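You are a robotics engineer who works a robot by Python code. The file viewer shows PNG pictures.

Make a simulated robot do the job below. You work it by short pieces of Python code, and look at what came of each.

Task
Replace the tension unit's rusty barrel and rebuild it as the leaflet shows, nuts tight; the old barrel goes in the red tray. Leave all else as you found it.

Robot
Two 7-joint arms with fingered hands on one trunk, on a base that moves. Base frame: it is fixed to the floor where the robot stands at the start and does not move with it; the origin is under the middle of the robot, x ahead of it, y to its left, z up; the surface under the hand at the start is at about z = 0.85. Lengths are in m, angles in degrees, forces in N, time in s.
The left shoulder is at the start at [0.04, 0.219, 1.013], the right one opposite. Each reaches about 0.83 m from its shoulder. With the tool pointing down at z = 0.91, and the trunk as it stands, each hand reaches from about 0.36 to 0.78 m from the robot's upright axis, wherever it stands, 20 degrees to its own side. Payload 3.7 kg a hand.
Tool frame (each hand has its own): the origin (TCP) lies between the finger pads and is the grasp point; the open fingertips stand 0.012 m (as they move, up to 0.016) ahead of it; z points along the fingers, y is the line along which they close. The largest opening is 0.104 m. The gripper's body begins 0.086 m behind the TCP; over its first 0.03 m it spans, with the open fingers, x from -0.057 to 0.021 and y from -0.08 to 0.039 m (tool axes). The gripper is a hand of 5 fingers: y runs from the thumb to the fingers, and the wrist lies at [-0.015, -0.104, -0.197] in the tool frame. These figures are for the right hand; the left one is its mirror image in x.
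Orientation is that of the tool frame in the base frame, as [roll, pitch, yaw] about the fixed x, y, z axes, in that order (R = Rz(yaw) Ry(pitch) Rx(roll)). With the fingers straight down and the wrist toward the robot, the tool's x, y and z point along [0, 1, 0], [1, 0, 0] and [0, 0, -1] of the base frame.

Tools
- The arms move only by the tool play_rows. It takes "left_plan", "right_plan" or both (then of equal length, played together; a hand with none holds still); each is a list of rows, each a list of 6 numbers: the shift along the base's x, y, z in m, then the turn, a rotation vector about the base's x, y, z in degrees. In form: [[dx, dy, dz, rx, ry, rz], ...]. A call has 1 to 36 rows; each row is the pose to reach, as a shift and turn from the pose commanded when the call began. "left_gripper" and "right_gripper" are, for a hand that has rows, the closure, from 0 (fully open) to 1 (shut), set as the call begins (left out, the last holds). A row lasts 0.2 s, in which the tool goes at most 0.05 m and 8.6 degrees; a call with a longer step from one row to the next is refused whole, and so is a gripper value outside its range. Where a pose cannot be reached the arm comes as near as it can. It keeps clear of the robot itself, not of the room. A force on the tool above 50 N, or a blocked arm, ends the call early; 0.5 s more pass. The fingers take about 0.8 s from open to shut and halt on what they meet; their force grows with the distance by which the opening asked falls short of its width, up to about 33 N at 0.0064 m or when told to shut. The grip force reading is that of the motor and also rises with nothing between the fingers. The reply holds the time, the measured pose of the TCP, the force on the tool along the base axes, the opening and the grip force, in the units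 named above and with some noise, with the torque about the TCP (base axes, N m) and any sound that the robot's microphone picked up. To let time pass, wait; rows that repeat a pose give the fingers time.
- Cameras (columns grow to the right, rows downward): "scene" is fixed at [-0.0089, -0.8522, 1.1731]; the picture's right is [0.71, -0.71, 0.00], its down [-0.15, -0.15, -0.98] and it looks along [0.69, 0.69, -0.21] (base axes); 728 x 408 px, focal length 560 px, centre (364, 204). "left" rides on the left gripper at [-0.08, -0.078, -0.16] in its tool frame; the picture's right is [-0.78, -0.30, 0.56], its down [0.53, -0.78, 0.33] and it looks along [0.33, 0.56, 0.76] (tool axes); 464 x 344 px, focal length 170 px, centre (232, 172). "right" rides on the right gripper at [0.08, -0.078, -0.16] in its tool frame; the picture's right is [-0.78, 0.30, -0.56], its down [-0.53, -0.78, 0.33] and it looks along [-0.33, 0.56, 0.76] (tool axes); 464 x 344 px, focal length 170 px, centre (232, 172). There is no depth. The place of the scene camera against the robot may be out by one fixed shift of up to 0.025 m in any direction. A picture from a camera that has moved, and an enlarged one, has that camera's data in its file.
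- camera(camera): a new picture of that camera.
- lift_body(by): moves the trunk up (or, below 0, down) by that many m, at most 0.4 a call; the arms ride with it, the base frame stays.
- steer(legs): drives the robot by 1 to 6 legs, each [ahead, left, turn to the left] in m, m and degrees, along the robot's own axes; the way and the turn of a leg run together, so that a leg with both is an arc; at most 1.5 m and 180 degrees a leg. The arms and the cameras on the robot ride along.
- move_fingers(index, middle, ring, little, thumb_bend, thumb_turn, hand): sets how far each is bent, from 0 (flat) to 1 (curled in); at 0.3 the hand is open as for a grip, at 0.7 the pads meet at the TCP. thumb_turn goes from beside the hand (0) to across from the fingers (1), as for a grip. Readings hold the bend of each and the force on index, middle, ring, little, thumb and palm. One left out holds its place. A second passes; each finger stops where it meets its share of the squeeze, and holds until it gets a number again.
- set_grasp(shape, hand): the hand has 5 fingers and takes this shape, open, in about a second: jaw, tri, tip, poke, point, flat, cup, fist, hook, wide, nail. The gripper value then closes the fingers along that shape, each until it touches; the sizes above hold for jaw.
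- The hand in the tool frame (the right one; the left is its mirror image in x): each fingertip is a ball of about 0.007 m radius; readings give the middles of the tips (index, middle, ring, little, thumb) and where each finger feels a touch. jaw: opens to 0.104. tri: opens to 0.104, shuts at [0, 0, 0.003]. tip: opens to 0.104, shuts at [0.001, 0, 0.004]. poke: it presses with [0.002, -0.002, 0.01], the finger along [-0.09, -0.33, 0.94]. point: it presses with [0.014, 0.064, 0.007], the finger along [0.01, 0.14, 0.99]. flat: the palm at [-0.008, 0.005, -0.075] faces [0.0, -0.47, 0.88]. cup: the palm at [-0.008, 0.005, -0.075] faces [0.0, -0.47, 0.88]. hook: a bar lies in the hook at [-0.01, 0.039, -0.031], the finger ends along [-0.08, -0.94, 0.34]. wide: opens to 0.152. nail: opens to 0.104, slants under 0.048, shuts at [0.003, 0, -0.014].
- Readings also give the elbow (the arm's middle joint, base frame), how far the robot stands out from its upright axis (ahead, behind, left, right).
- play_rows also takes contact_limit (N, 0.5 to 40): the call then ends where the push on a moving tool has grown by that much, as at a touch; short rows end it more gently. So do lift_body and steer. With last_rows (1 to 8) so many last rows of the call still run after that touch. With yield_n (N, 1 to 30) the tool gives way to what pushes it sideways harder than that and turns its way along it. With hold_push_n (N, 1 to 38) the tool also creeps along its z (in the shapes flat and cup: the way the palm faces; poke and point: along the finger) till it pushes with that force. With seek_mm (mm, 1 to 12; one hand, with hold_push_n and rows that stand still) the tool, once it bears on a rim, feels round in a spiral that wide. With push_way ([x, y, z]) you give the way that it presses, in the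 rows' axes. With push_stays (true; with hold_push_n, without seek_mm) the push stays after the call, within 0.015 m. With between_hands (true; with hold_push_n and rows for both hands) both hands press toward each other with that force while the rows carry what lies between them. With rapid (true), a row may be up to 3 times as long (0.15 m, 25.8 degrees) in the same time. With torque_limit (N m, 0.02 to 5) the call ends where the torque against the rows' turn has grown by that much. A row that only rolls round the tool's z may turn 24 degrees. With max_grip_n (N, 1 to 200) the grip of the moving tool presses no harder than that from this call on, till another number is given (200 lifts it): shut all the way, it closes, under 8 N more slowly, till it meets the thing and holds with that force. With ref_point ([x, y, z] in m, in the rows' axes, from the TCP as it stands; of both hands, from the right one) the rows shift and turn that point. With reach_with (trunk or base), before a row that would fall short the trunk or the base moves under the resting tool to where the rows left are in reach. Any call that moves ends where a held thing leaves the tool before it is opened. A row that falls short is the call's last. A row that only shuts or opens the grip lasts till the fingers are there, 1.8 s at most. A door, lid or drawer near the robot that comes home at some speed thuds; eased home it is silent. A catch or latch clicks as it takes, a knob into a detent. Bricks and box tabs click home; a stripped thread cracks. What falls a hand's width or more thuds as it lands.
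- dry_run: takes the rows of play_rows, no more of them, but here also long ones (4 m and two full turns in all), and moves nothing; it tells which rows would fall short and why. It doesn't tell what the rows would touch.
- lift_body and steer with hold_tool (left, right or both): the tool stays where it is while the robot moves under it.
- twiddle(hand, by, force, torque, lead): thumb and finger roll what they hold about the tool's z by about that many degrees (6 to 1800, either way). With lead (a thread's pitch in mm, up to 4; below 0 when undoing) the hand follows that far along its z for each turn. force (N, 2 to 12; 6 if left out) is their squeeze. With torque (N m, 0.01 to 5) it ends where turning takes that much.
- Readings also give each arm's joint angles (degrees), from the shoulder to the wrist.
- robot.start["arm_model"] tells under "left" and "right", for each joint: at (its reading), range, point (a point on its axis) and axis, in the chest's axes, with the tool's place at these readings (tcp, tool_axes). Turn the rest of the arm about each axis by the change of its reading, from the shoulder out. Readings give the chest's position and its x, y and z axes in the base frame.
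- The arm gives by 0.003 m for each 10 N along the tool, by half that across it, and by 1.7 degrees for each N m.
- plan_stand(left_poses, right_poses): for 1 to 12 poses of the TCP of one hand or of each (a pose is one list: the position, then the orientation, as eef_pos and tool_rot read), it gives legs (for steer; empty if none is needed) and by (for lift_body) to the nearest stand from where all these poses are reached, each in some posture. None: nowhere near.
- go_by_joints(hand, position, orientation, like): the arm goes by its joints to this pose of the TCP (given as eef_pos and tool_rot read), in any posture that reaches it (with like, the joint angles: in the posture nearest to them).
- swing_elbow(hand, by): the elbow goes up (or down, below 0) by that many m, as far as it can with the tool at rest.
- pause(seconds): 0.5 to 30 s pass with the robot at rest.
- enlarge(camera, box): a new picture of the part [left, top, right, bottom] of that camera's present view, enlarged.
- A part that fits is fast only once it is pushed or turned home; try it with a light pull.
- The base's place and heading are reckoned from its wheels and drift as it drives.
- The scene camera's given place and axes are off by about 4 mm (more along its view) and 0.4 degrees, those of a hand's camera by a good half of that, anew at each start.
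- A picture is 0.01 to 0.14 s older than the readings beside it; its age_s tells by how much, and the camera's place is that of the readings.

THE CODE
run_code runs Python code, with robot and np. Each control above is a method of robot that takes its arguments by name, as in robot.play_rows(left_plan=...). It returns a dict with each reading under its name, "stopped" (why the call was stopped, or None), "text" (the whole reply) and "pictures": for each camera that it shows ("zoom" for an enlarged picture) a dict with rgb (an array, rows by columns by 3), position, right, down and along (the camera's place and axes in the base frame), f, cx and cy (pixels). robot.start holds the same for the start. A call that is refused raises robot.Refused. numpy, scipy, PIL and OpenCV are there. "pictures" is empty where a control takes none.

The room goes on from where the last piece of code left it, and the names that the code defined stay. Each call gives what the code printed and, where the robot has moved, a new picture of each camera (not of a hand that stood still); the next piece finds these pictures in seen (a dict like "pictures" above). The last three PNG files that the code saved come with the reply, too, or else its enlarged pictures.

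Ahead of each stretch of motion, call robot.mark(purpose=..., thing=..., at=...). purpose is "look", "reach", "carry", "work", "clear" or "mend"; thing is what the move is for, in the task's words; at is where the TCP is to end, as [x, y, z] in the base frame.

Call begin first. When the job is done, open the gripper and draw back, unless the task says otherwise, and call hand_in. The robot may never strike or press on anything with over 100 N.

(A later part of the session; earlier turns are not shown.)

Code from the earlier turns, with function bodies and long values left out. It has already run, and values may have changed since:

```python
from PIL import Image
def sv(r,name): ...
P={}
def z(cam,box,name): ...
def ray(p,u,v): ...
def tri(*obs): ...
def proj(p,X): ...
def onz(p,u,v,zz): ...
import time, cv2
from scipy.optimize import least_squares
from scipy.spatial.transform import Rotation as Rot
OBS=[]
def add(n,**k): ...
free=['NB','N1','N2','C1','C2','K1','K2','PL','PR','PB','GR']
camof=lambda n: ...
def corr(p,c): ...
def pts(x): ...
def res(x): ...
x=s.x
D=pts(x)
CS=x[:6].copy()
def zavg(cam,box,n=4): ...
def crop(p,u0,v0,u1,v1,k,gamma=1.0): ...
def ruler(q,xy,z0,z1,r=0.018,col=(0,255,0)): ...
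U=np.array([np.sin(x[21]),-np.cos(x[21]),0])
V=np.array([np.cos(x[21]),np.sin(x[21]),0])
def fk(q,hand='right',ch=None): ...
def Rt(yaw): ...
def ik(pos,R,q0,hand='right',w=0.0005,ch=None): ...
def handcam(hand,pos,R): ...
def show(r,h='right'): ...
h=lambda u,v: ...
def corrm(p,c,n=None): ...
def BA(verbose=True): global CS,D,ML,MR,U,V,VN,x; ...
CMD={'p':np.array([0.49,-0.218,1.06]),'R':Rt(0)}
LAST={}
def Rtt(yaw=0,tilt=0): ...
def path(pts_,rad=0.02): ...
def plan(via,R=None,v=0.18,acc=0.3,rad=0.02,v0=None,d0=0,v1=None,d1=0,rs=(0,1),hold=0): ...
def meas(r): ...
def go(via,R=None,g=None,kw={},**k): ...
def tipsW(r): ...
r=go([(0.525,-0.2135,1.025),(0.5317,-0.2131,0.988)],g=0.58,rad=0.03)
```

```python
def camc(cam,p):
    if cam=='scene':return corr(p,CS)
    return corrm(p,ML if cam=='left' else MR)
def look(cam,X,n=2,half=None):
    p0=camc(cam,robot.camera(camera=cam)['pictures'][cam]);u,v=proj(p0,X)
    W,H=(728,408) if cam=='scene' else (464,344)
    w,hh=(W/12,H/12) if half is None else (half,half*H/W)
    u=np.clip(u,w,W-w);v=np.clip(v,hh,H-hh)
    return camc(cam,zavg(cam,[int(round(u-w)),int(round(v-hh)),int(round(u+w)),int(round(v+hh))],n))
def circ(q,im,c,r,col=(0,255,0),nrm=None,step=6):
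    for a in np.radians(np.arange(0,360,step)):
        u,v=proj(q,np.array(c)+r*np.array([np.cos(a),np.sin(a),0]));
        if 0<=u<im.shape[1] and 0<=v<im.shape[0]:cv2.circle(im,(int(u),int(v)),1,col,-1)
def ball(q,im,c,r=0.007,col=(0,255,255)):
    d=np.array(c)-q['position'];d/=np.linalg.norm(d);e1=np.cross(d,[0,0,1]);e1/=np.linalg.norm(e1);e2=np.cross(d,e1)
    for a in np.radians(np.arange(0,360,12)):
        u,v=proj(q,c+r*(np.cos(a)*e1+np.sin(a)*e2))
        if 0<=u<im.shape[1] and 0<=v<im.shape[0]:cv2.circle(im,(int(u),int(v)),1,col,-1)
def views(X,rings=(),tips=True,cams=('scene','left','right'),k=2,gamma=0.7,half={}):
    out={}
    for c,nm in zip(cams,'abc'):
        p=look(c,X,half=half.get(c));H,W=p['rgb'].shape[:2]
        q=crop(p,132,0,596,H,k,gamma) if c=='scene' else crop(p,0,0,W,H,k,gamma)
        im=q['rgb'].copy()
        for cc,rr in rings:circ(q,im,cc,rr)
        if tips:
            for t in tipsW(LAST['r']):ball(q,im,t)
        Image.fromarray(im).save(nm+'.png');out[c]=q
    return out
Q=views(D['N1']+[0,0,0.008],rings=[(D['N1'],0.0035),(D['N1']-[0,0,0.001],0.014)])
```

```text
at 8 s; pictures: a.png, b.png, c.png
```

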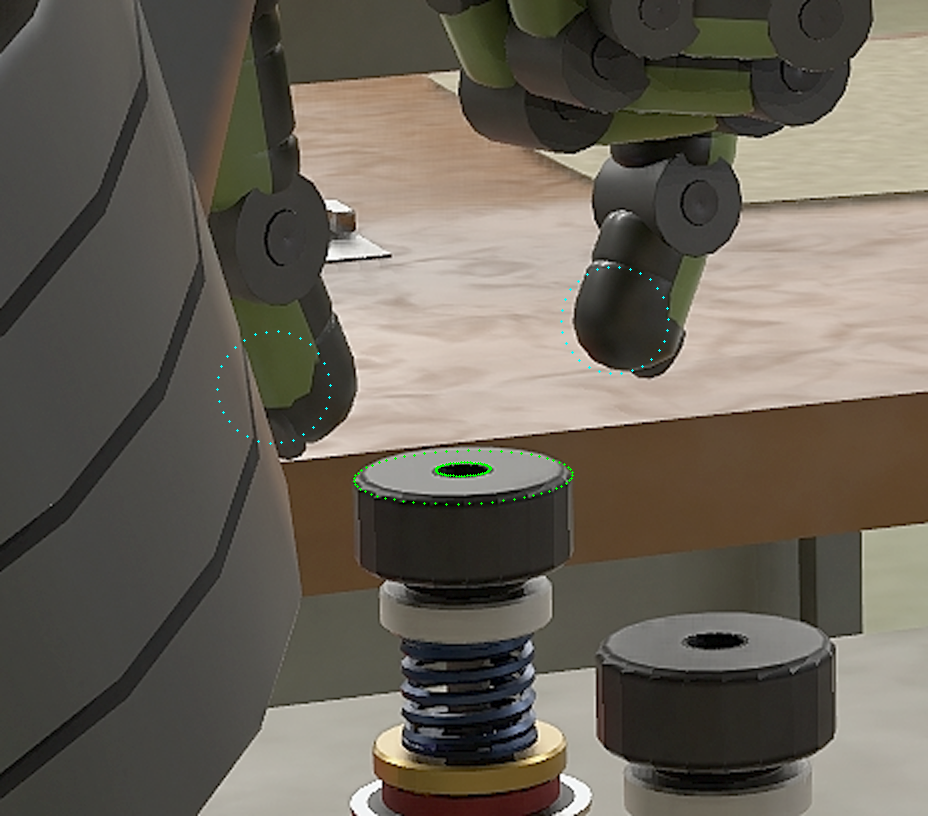

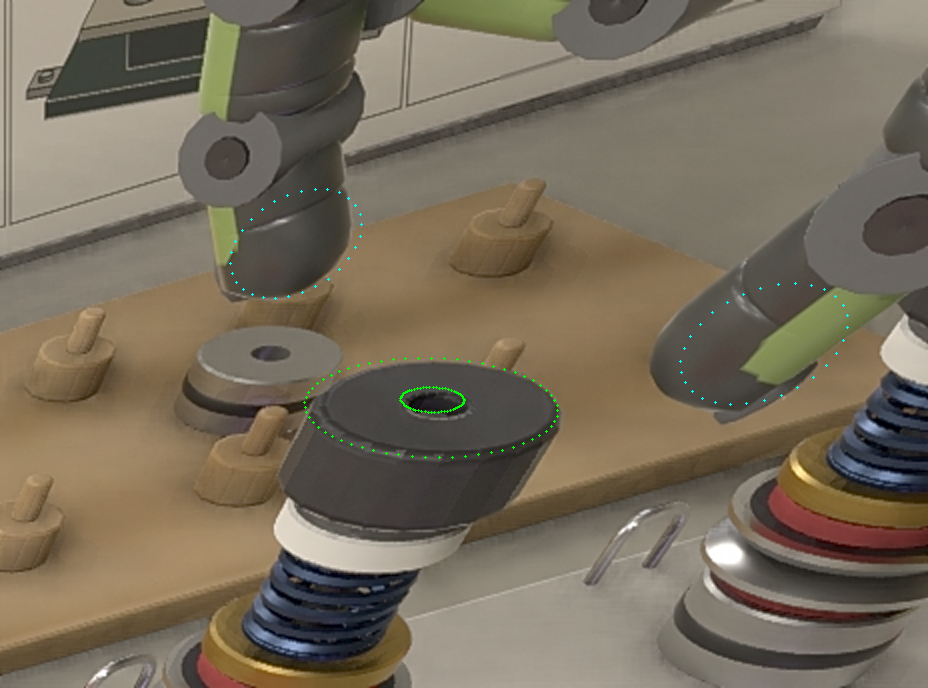

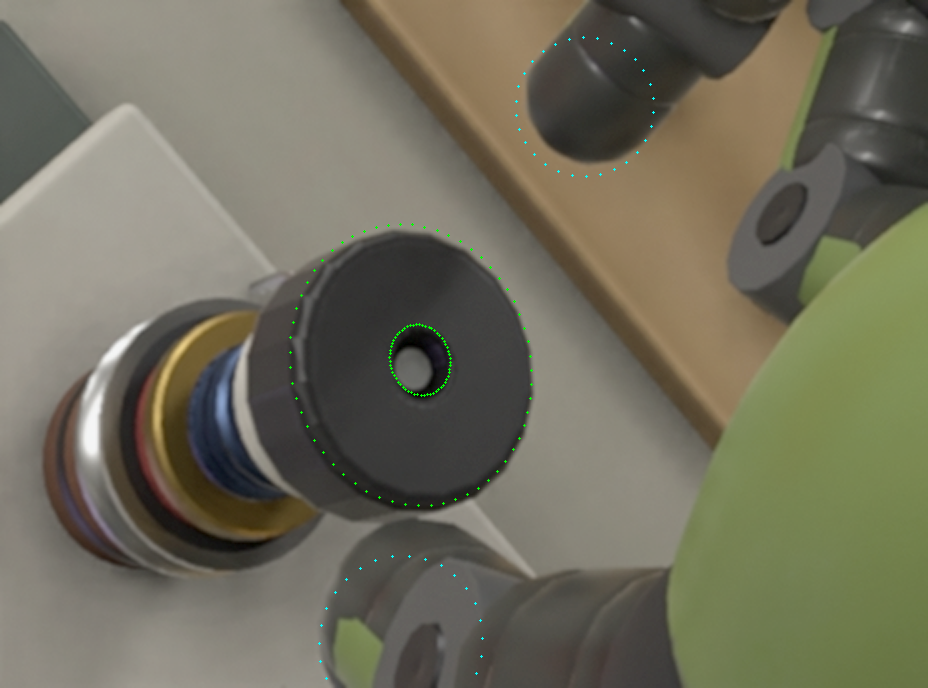

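```python
OBS.append(('r6','N1',(421/2,362/2)))
q=Q['right'];
robot.mark(purpose='reach',thing='nut on the rusty barrel\'s post',at=[0.5315,-0.2131,0.966])
OBS.pop()
r=go([(0.5315,-0.2131,0.966)],g=0.65,v=0.06)
robot.mark(purpose='work',thing='nut on the rusty barrel\'s post',at=[0.5315,-0.2131,0.968])
r=robot.twiddle(hand='right',by=-360,force=8,lead=-1.5);LAST['r']=r;print(r['text'])
Q=views(D['N1']+[0,0,0.0],rings=[(D['N1'],0.0035),(D['N1']-[0,0,0.001],0.014)])
```

```text
t 8.9 stop None pos [0.5312, -0.2134, 0.9656] rot [179.9, -0.1, 90.0] F [0.1, 0.8, -0.1] T [-0.06, 0.01, -0.01] open 0.0341 grip 0.1 ff [0.0, 0.1, 0.1, 0.0, 0.0, 0.0]
  tips [0.0002, 0.0249, 0.0046] [-0.0001, -0.0261, 0.0031] q [100.9, 49.0, -75.7, 102.4, 72.2, -88.0, 51.7] chest [0.0013, -0.0002, 1.0126] {}
  rows 3 meas-cmd [-0.3 -0.3 -0.4]
time: 42.9
left_eef_pos: [0.4995, 0.1509, 1.0012]
left_tool_rot: [172.9, 24.0, 73.6]
left_force: [0.1, 0.1, -0.6]
left_mean force: [-0.06, -0.04, 0.09]
left_wrist_torque: [-0.01, -0.04, -0.02]
left_opening: 0.1035
left_finger_force: 0.0
left_shape: jaw
left_bend: [0.3, 0.3, 0.3, 0.3, 0.3, 0.97]
left_finger forces: [0.0, 0.0, 0.0, 0.1, 0.1, 0.0]
left_fingertips: [[-0.0056, 0.0583, 0.0033], [0.0111, 0.0585, 0.0039], [0.0284, 0.0592, -0.0002], [0.043, 0.0572, -0.0184], [-0.0001, -0.059, 0.0016]]
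left_joint angles: [92.0, 55.8, -63.1, 107.5, -91.8, 69.1, -132.8]
left_elbow: [0.2336, 0.4726, 1.031]
right_eef_pos: [0.5286, -0.214, 0.967]
right_tool_rot: [179.8, 0.3, 89.9]
right_force: [0.0, 0.3, 0.0]
right_mean force: [0.14, 0.08, -0.27]
right_wrist_torque: [-0.02, 0.01, 0.0]
right_opening: 0.034
right_finger_force: 0.1
right_shape: tip
right_bend: [0.57, 0.93, 0.95, 0.96, 0.57, 1.0]
right_finger forces: [0.0, 0.1, 0.1, 0.0, 0.1, 0.1]
right_fingertips: [[0.0001, 0.0236, 0.0036], [-0.008, -0.0032, -0.0477], [-0.0248, -0.007, -0.0556], [-0.0361, -0.0086, -0.0624], [-0.0007, -0.0237, 0.0024]]
right_joint angles: [114.6, 49.7, -93.6, 102.8, 78.8, -79.3, 54.4]
right_elbow: [0.2397, -0.4485, 1.1023]
trunk travel left (down, up): [-0.249, 0.223]
robot x, y, heading: [-0.0008, 0.0012, -0.2]
stands out: [0.578, 0.419, 0.547, 0.516]
chest position: [0.001, -0.0001, 1.0126]
chest axes: [[1.0, 0.0, -0.0015], [0.0, 1.0, -0.0001], [0.0015, 0.0001, 1.0]]
fingers rolled: -360.0
strokes: 4
at 43 s; pictures: scene, right, a.png, b.png, c.png
```

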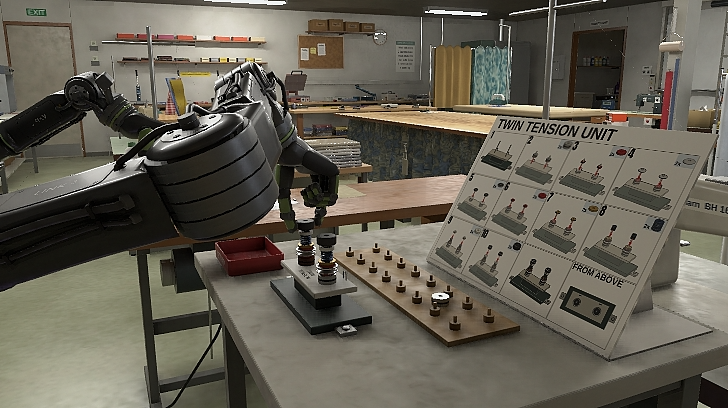

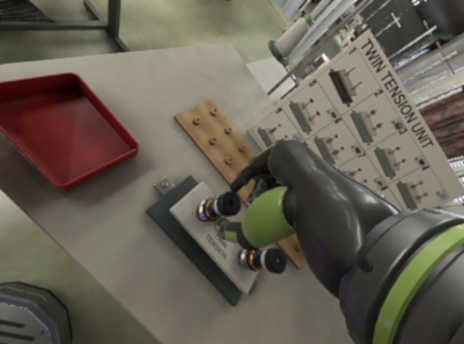

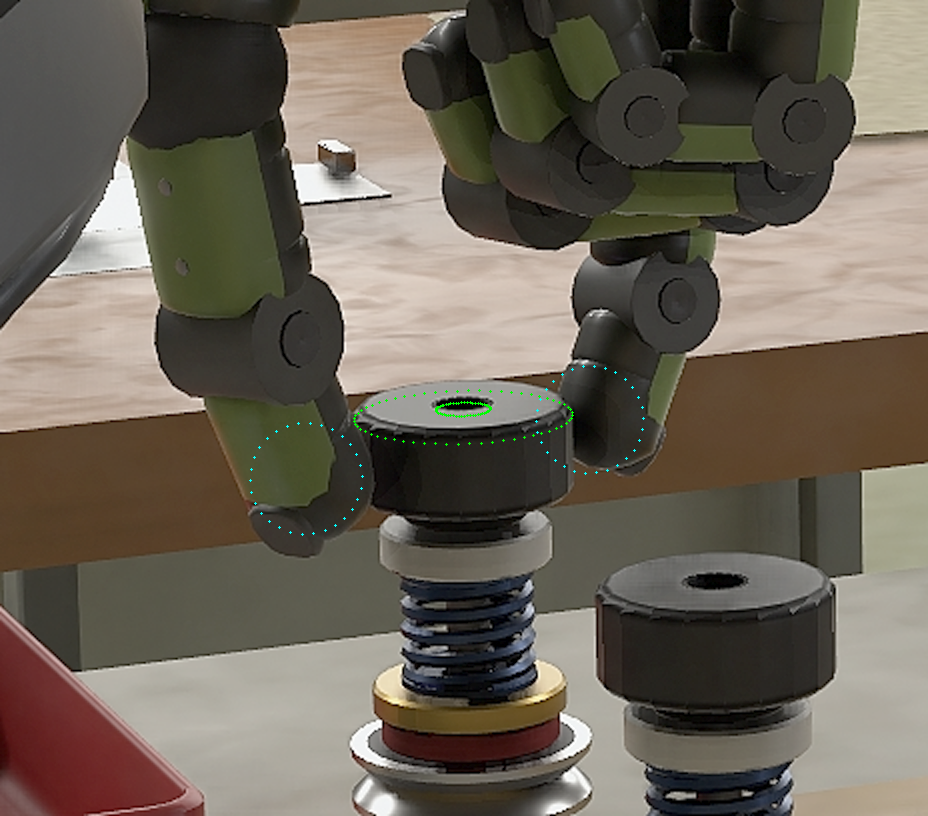

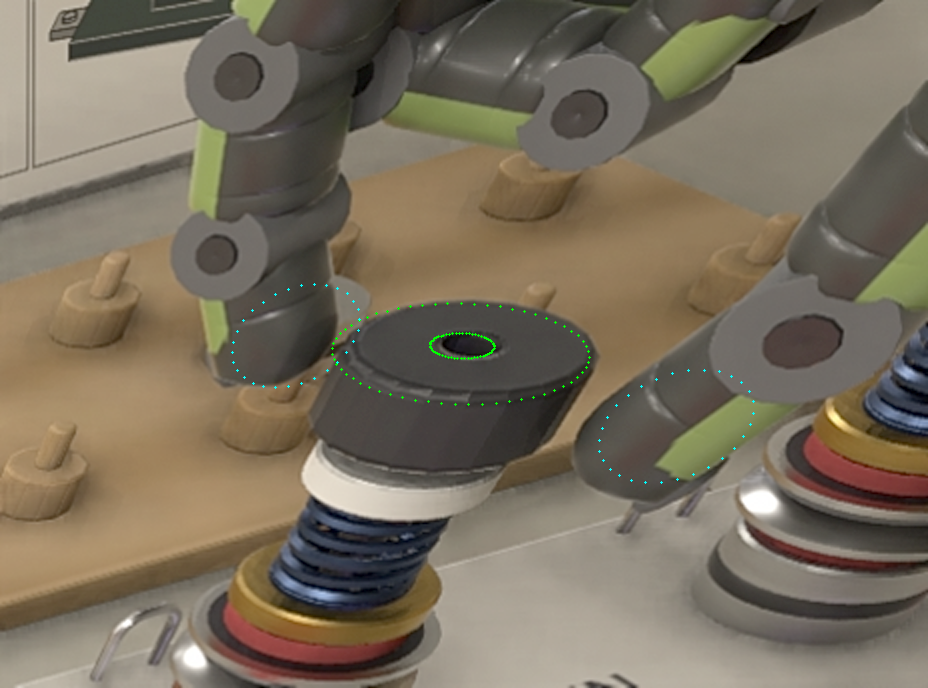

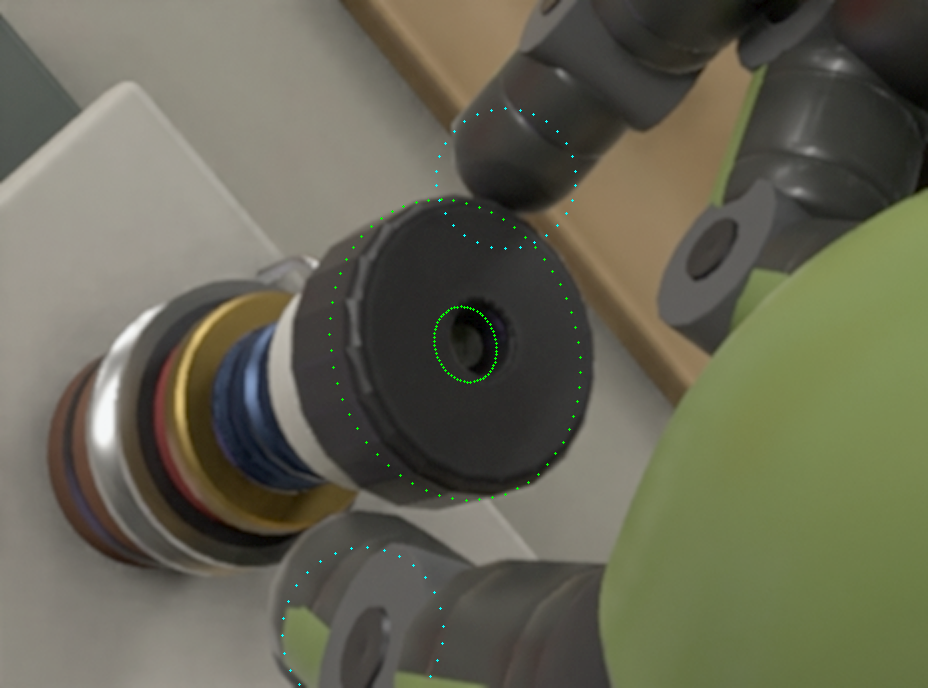

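```python
robot.mark(purpose='work',thing='nut on the rusty barrel\'s post',at=[0.529,-0.2135,0.972])
r=robot.twiddle(hand='right',by=-1800,force=6,lead=-1.0);LAST['r']=r;show(r);print(r['text'][-300:])
Q=views(D['N1']+[0,0,0.0],rings=[(D['N1'],0.0035),(D['N1']+[0,0,0.005],0.0035)])
```

```text
t 107.0 stop None pos [0.5296, -0.2112, 0.9713] rot [179.5, 0.4, -160.3] F [0.4, 0.7, -0.5] T [0.0, 0.02, 0.02] open 0.0303 grip 0.0 ff [0.1, 0.1, 0.0, 0.0, 0.1, 0.1]
  tips [0.0003, 0.024, 0.0056] [0.0, -0.0257, 0.0031] q [98.0, 32.6, -70.0, 51.9, 119.9, -108.7, -76.6] chest [0.0015, 0.0, 1.0126] {}
48, -0.3726, 1.0548]
trunk travel left (down, up): [-0.249, 0.223]
robot x, y, heading: [-0.0008, 0.0012, -0.2]
stands out: [0.635, 0.419, 0.547, 0.444]
chest position: [0.0015, 0.0, 1.0126]
chest axes: [[1.0, 0.0, -0.002], [0.0, 1.0, -0.0002], [0.002, 0.0002, 1.0]]
fingers rolled: -830.0
strokes: 6
at 107 s; pictures: scene, right, a.png, b.png, c.png
```

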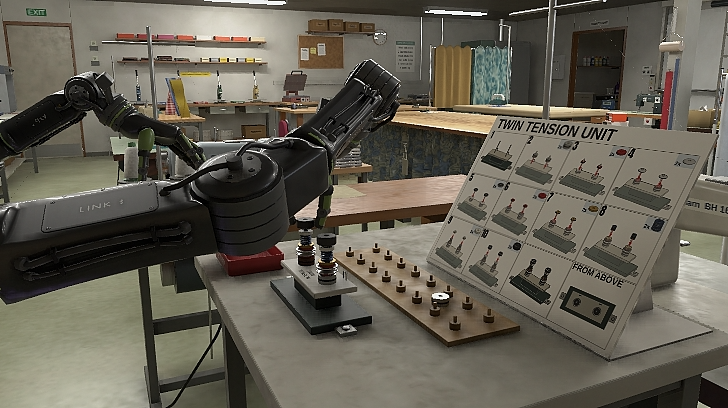

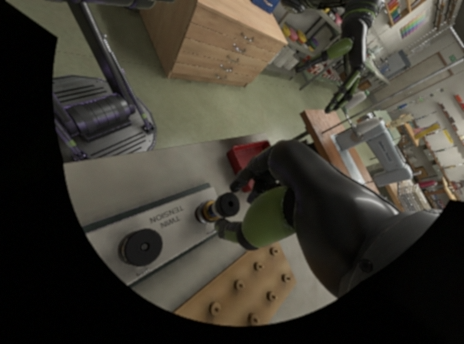

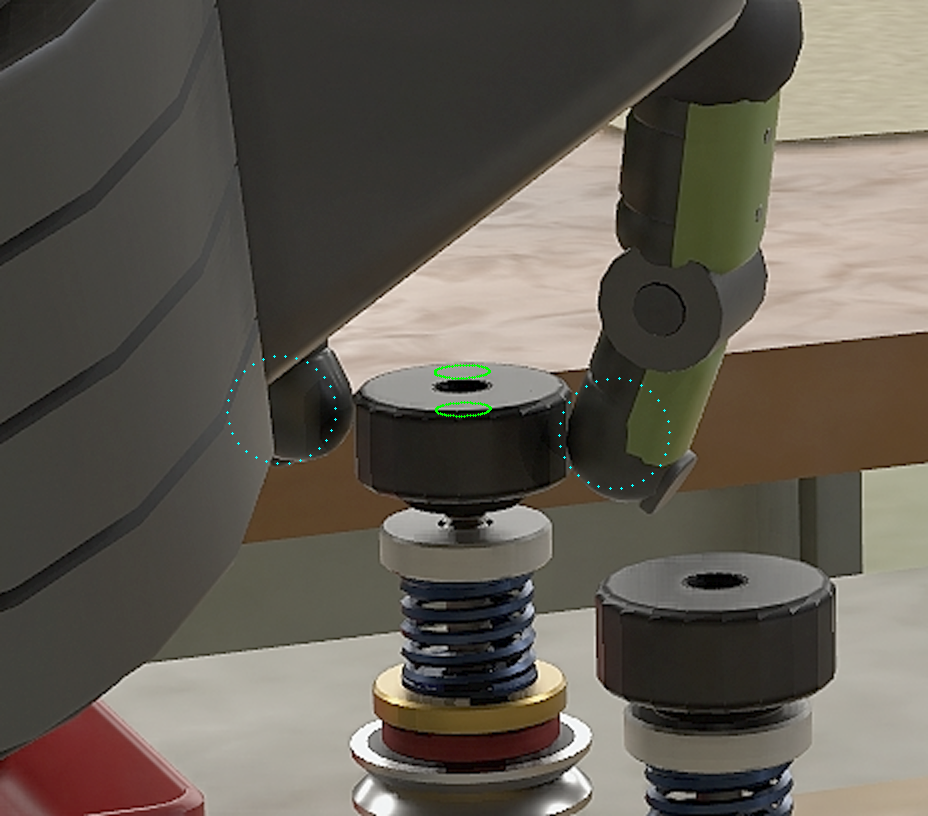

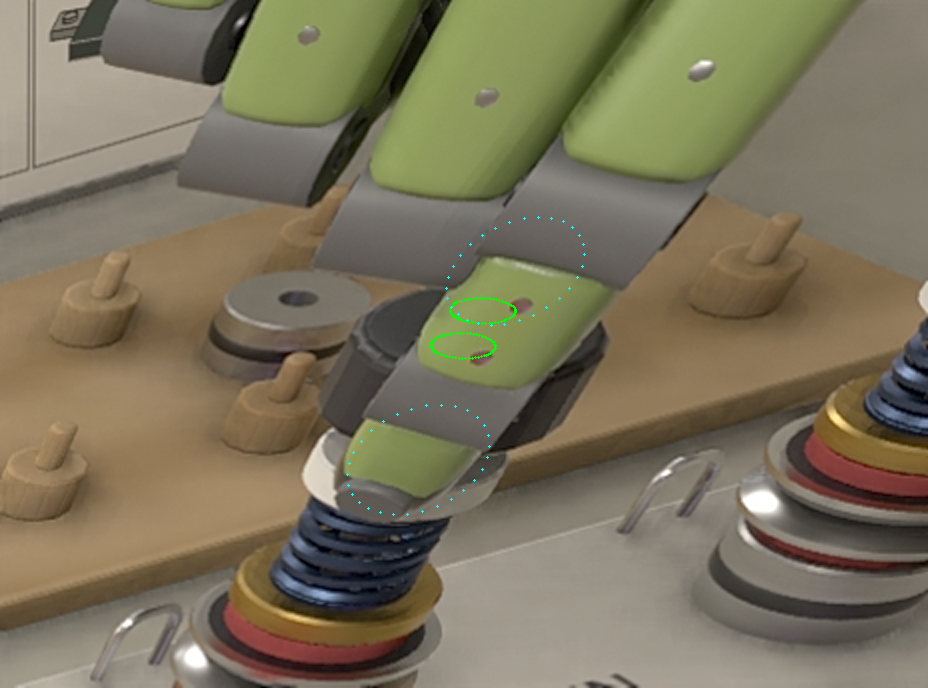

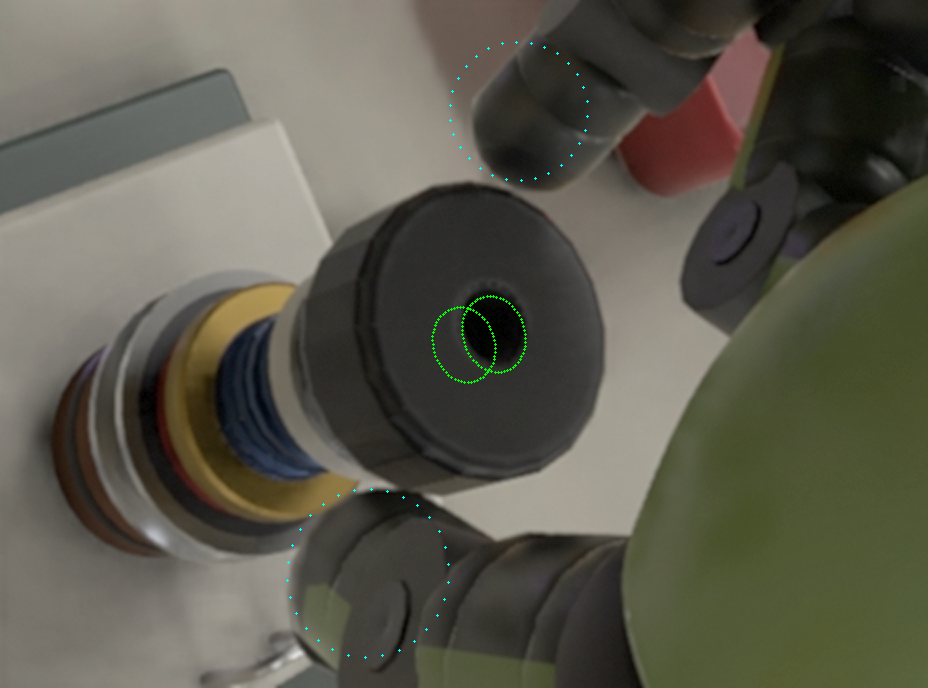

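```python
print(r['text']);print([k for k in r.keys()])
```

```text
time: 107.0
left_eef_pos: [0.4995, 0.1511, 1.0012]
left_tool_rot: [172.9, 24.0, 73.6]
left_force: [0.6, -0.2, -0.4]
left_mean force: [-0.16, 0.11, -0.05]
left_wrist_torque: [0.02, -0.02, 0.0]
left_opening: 0.1035
left_finger_force: 0.1
left_shape: jaw
left_bend: [0.3, 0.3, 0.3, 0.3, 0.3, 0.97]
left_finger forces: [0.0, 0.1, 0.0, 0.0, 0.1, 0.0]
left_fingertips: [[-0.0056, 0.0583, 0.0033], [0.0111, 0.0585, 0.0039], [0.0284, 0.0592, -0.0002], [0.043, 0.0572, -0.0184], [-0.0001, -0.059, 0.0016]]
left_joint angles: [92.1, 55.8, -63.1, 107.6, -91.8, 69.2, -132.7]
left_elbow: [0.2334, 0.4729, 1.0246]
right_eef_pos: [0.5296, -0.2112, 0.9713]
right_tool_rot: [179.5, 0.4, -160.3]
right_force: [0.4, 0.7, -0.5]
right_mean force: [-0.12, 0.01, -0.33]
right_wrist_torque: [0.0, 0.02, 0.02]
right_opening: 0.0303
right_finger_force: 0.0
right_shape: tip
right_bend: [0.56, 0.93, 0.95, 0.97, 0.58, 1.0]
right_finger forces: [0.1, 0.1, 0.0, 0.0, 0.1, 0.1]
right_fingertips: [[0.0003, 0.024, 0.0056], [-0.009, -0.0037, -0.047], [-0.0247, -0.0064, -0.0544], [-0.0361, -0.0086, -0.0624], [0.0, -0.0257, 0.0031]]
right_joint angles: [98.0, 32.6, -70.0, 51.9, 119.9, -108.7, -76.6]
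right_elbow: [0.3148, -0.3726, 1.0548]
trunk travel left (down, up): [-0.249, 0.223]
robot x, y, heading: [-0.0008, 0.0012, -0.2]
stands out: [0.635, 0.419, 0.547, 0.444]
chest position: [0.0015, 0.0, 1.0126]
chest axes: [[1.0, 0.0, -0.002], [0.0, 1.0, -0.0002], [0.002, 0.0002, 1.0]]
fingers rolled: -830.0
strokes: 6
['stopped', 'text', 'time', 'left_eef_pos', 'left_tool_rot', 'left_force', 'left_mean force', 'left_wrist_torque', 'left_opening', 'left_finger_force', 'left_shape', 'left_bend', 'left_finger forces', 'left_fingertips', 'left_joint angles', 'left_elbow', 'right_eef_pos', 'right_tool_rot', 'right_force', 'right_mean force', 'right_wrist_torque', 'right_opening', 'right_finger_force', 'right_shape', 'right_bend', 'right_finger forces', 'right_fingertips', 'right_joint angles', 'right_elbow', 'trunk travel left (down, up)', 'robot x, y, heading', 'stands out', 'chest position', 'chest axes', 'fingers rolled', 'strokes', 'pictures']
at 107 s; pictures: none, as the robot has not moved
```

```python
def raw(cam,X,n=3):
    p0=camc(cam,robot.camera(camera=cam)['pictures'][cam]);u,v=proj(p0,X)
    W,H=(728,408) if cam=='scene' else (464,344);w,hh=W/12,H/12
    u=np.clip(u,w,W-w);v=np.clip(v,hh,H-hh)
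    return zavg(cam,[int(round(u-w)),int(round(v-hh)),int(round(u+w)),int(round(v+hh))],n)
def rawshow(name,cam,X,fn):
    p=raw(cam,X);P[name]=p;q=crop(camc(cam,p),0,0,p['rgb'].shape[1],p['rgb'].shape[0],2,0.7);im=q['rgb'].copy()
    for k_,v_ in D.items():
        u,v=proj(q,v_)
        if 0<u<im.shape[1] and 0<v<im.shape[0]:
            cv2.circle(im,(int(u),int(v)),1,(0,255,0),-1);cv2.putText(im,'%s %d,%d'%(k_,u,v),(int(u)+25,int(v)-20),0,0.5,(0,255,0),1)
    Image.fromarray(im).save(fn)
rawshow('r6','right',(D['F1']+D['B1'])/2,'a.png')
rawshow('r7','right',D['N2']+[0,0.01,0],'b.png')
rawshow('r8','right',(D['F3']+D['F2'])/2+[0.01,0,0],'c.png')
P['r9']=raw('right',D['N1'])
```

```text
at 107 s; pictures: a.png, b.png, c.png
```

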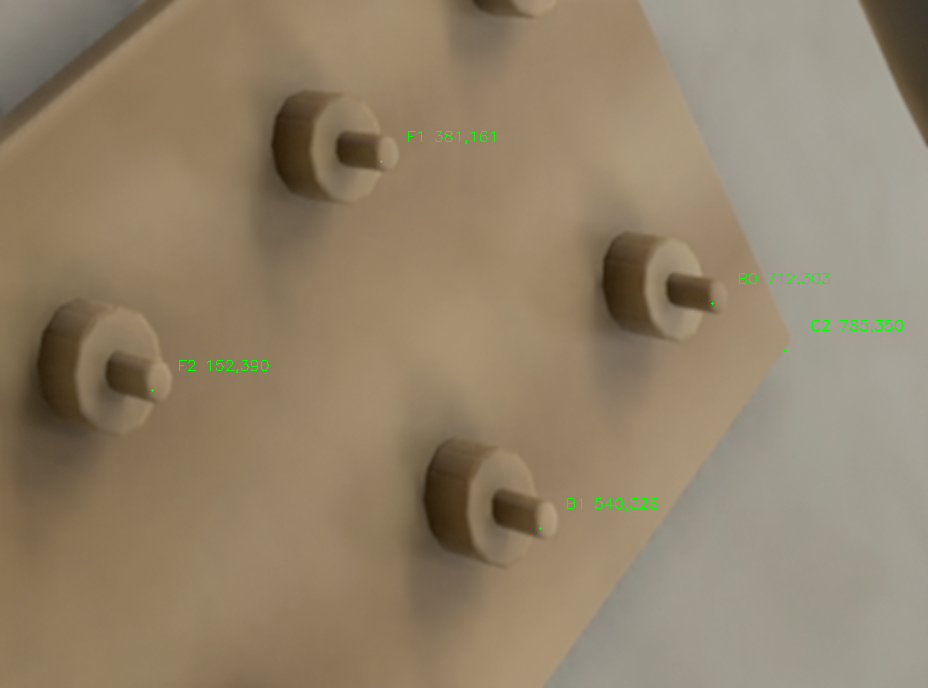

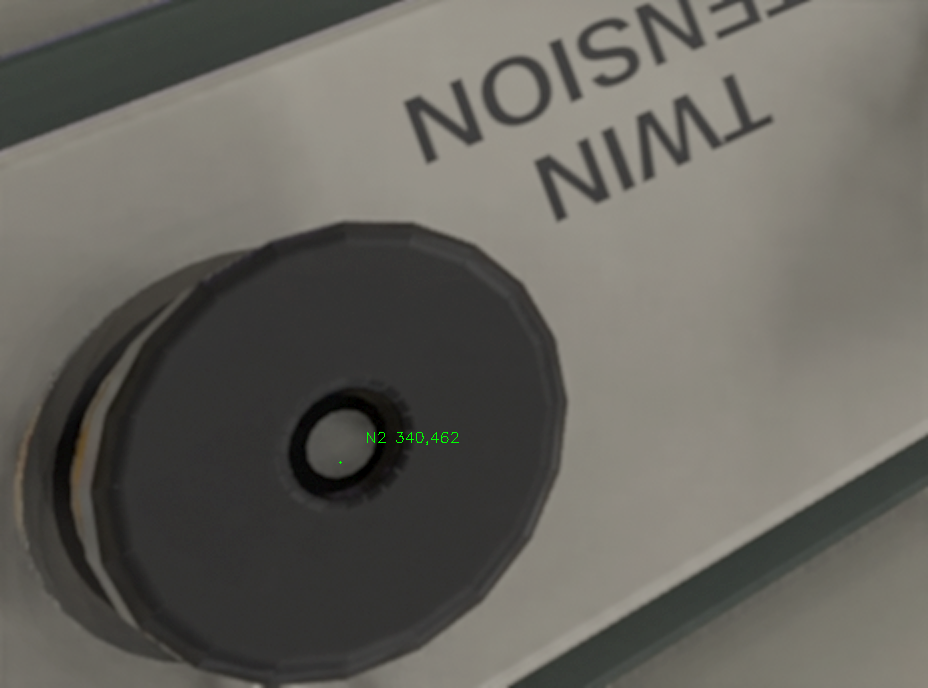

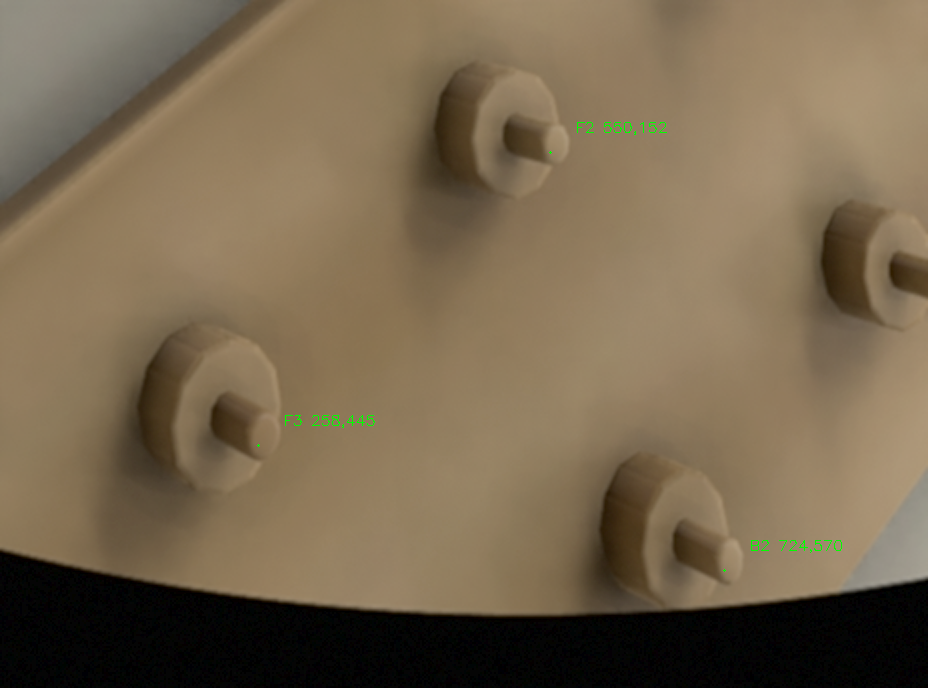

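```python
add('r6',F1=h(388,152),F2=h(160,381),B0=h(719,296),B1=h(547,519),C2=h(792,341))
add('r7',N2=h(347,442))
add('r8',F2=h(557,143),F3=h(264,435),B2=h(731,561))
BA()
robot.mark(purpose='work',thing='nut on the rusty barrel\'s post',at=[0.529,-0.2125,0.975])
r=robot.twiddle(hand='right',by=-1800,force=6,lead=-1.0);LAST['r']=r;show(r);print(r['text'][:200],'...',r['text'][-120:])
Q=views(D['N1']+[0,0,0.0],rings=[(D['N1'],0.0035),(D['N1']+[0,0,0.005],0.0035)])
```

```text
36.795422677334976 244
[[ 0.01   -0.0178  0.0058 -0.0013  0.0046  0.0005]
 [-0.0005  0.0001 -0.0012  0.0056 -0.0019 -0.0044]
 [-0.0014  0.0009  0.0004  0.0053 -0.0003 -0.002 ]]
[ 0.6987 -0.1356  0.8749 -0.3528  0.0501  0.0552] -20.216378280709517
{'N1': array([ 0.531 , -0.213 ,  0.9685]), 'N2': array([ 0.5   , -0.2975,  0.9685]), 'NB': array([ 0.6298, -0.4004,  0.8704]), 'F0': array([ 0.6987, -0.1356,  0.8749]), 'F3': array([ 0.6467, -0.2766,  0.8749]), 'F7': array([ 0.5775, -0.4647,  0.8749]), 'C1': array([ 0.681 , -0.0981,  0.8567]), 'PL': array([ 0.5133, -0.1695,  0.8983])}
sd [0.001  0.0007 0.0014 0.0019 0.0002 0.0002 0.0009 0.0009 0.0014 0.0005
 0.0004 0.0013]
[]
t 137.6 stop it has come off its thread and is still held pos [0.5311, -0.2132, 0.978] rot [179.3, 0.4, -170.2] F [-0.3, 1.2, 0.8] T [0.02, 0.02, 0.04] open 0.0213 grip 5.9 ff [5.3, 0.1, 0.1, 0.0, 4.4, 0.1]
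  tips [0.0, 0.0181, 0.0027] [0.0013, -0.0202, 0.0028] q [99.6, 36.9, -73.0, 58.0, 121.9, -101.4, -67.3] chest [0.0013, 0.0001, 1.0126] {'right_touch': [[0.0011, 0.0125, 0.0042], None, None, None, [0.0003, -0.0139, 0.0044]]}
time: 137.6
left_eef_pos: [0.4994, 0.1512, 1.0012]
left_tool_rot: [172.9, 24.0, 73.6]
left_force: [-0.5, -0.2, 0.3]
left_wrist_torque: [0.0, 0.02, 0.06]
left_opening: 0.1035
left_finger_force: 0.0
lef ... -0.0003], [0.0019, 0.0003, 1.0]]
fingers rolled: -350.0
strokes: 3
stopped: it has come off its thread and is still held
at 138 s; pictures: scene, right, a.png, b.png, c.png
```

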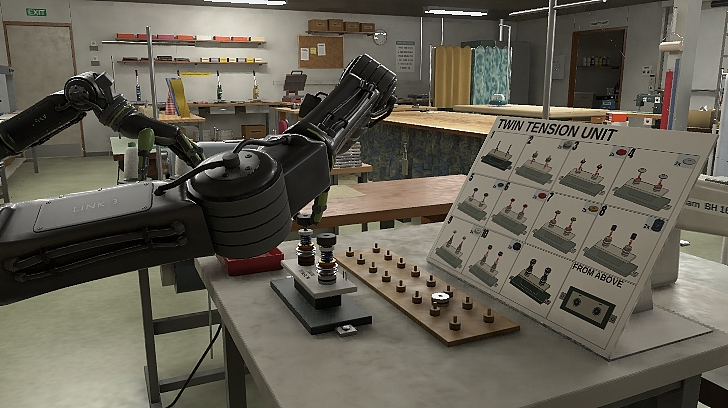

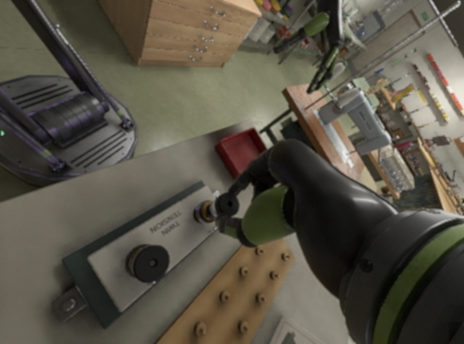

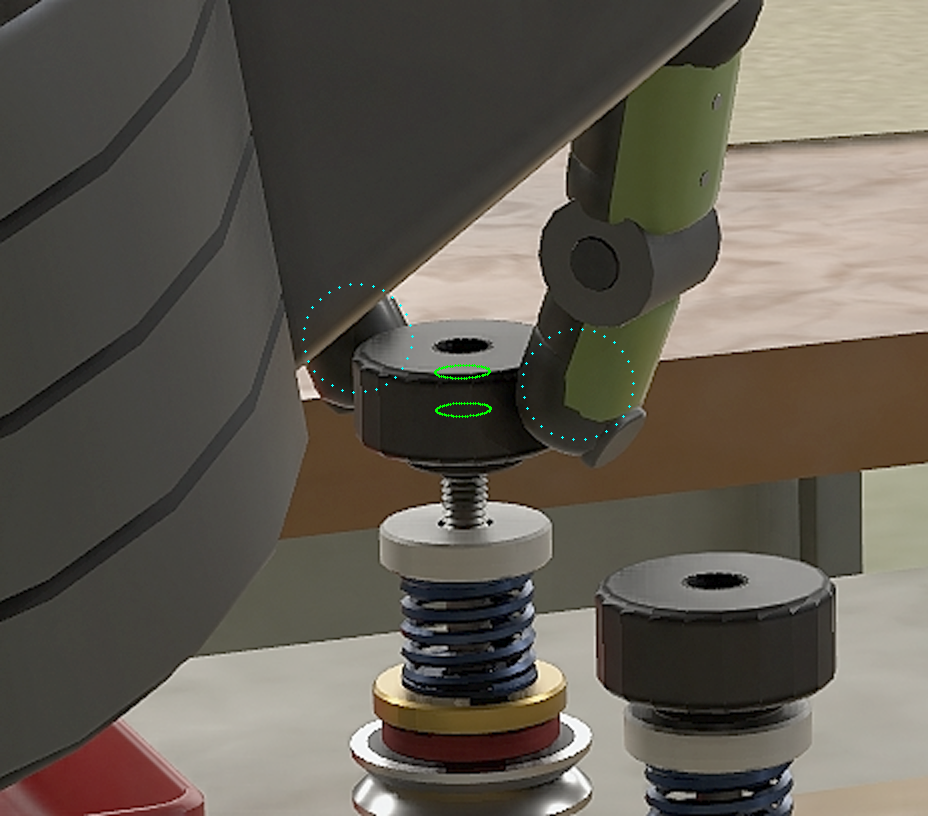

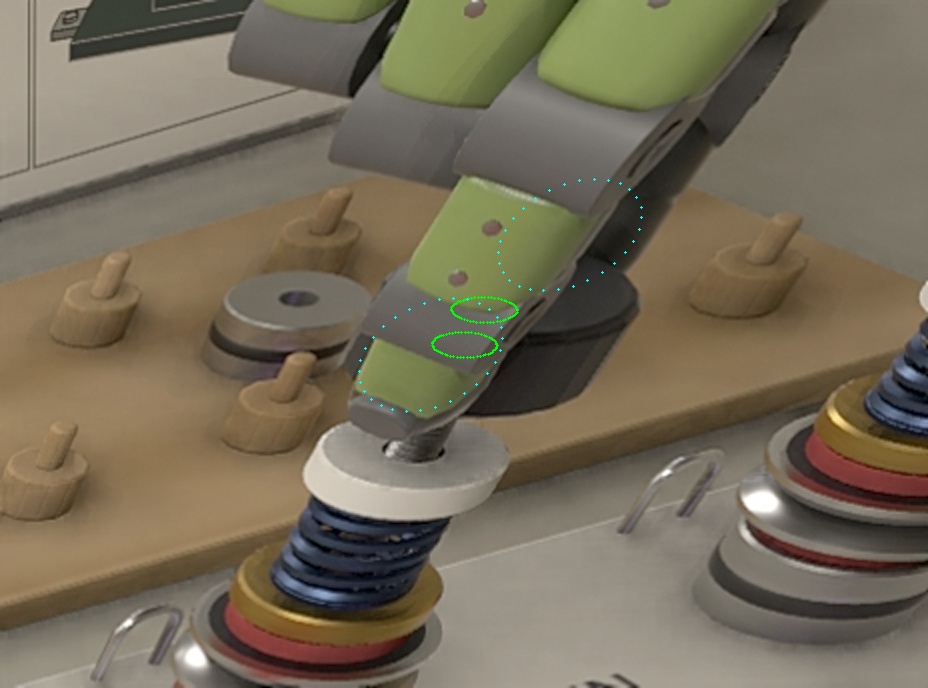

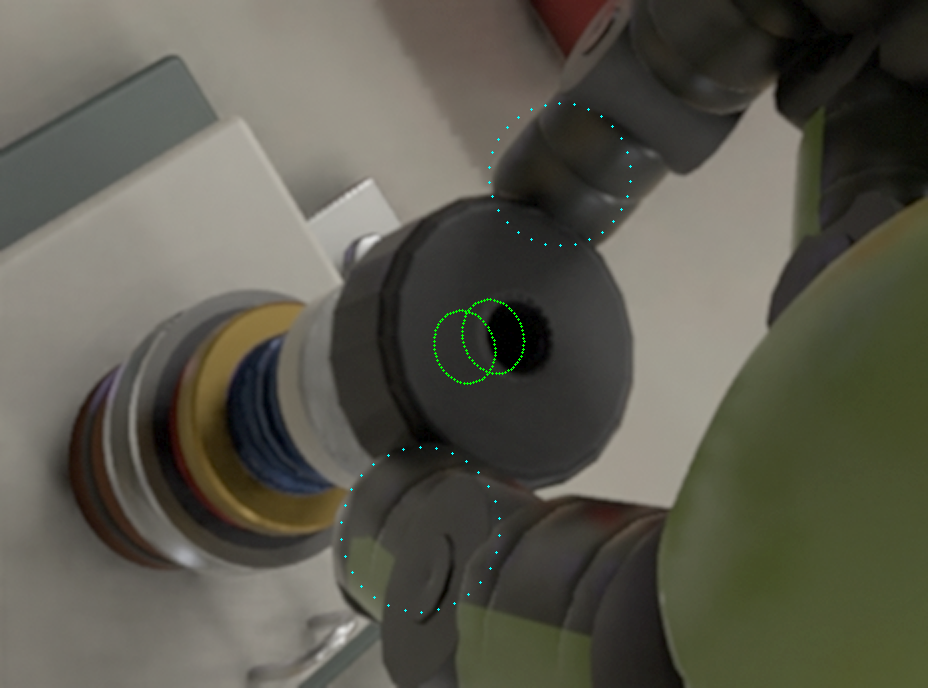

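```python
S0=corr(robot.start['pictures']['scene'],CS)
for uv in[(427,260),(609,361)]:
    g=onz(S0,*uv,0.85)-D['B0'];print('leaflet foot u,v from B0',g@U,g@V)
r=LAST['r'];CMD['p'],CMD['R']=meas(r)
p_,R_=meas(r);print('nut top in tool',R_.T@(np.array([0.531,-0.213,0.977])-p_))
tgt=D['B3']+[0,0,0.004+0.0155+0.001]
rows=plan([CMD['p']+[0,0,0.03],(0.60,-0.255,1.0),np.r_[tgt[:2],0.94],tgt],Rt(0),rs=(0.08,0.85),v0=0.04,d0=0.006,rad=[0.02,0.05,0.04])
print(len(rows));print(robot.dry_run(right_plan=rows)['text'])
```

```text
leaflet foot u,v from B0 0.06407991721862322 0.0749897947611624
leaflet foot u,v from B0 0.4930077360951537 0.07002524377445948
nut top in tool [0.0001 0.0002 0.001 ]
23
every row is in reach
right fingertips at the last pose, as now bent (base frame): [[0.715, -0.295, 0.891], [0.695, -0.303, 0.954], [0.692, -0.32, 0.961], [0.691, -0.332, 0.965], [0.677, -0.294, 0.892]]
at 138 s; pictures: scene
```

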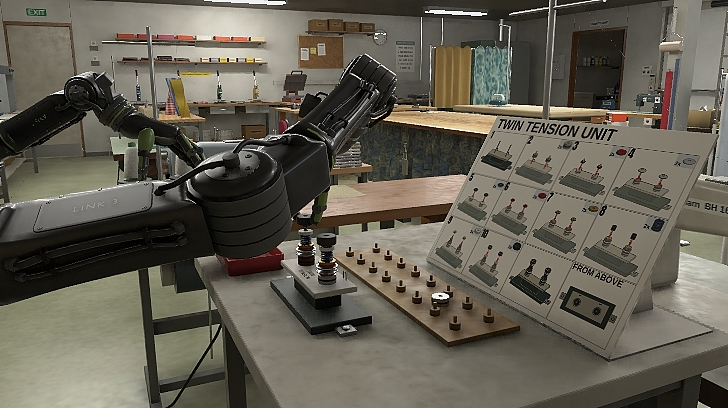

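```python
robot.mark(purpose='carry',thing='nut',at=[float(D['B3'][0]),float(D['B3'][1]),0.882])
r=go([CMD['p']+[0,0,0.03],(0.60,-0.255,1.0),np.r_[tgt[:2],0.94],tgt],Rt(0),rs=(0.08,0.85),v0=0.04,d0=0.006,rad=[0.02,0.05,0.04],hold=1)
p_,R_=meas(r);c=p_+R_@np.array([0.0001,0.0002,0.001])
Q=views(D['B3']+[0,0,0.008],rings=[(D['B3'],0.0025),(c,0.0035),(c-[0,0,0.001],0.014)],tips=False)
```

```text
t 142.7 stop None pos [0.6966, -0.295, 0.8949] rot [-179.9, 0.3, 90.2] F [0.2, -0.9, -0.2] T [0.01, 0.01, 0.02] open 0.0191 grip 32.8 ff [29.3, 0.0, 0.0, 0.0, 29.3, 0.0]
  tips [0.0, 0.0181, 0.0027] [0.0038, -0.0171, 0.0022] q [99.7, 34.8, -92.9, 53.3, 82.0, -62.0, 20.8] chest [0.0037, -0.0003, 1.0116] {'right_touch': [[0.001, 0.0144, 0.0037], None, None, None, [0.0029, -0.0124, 0.0018]]}
  rows 24 meas-cmd [-1.9  0.7 -0.5]
at 143 s; pictures: scene, right, a.png, b.png, c.png
```

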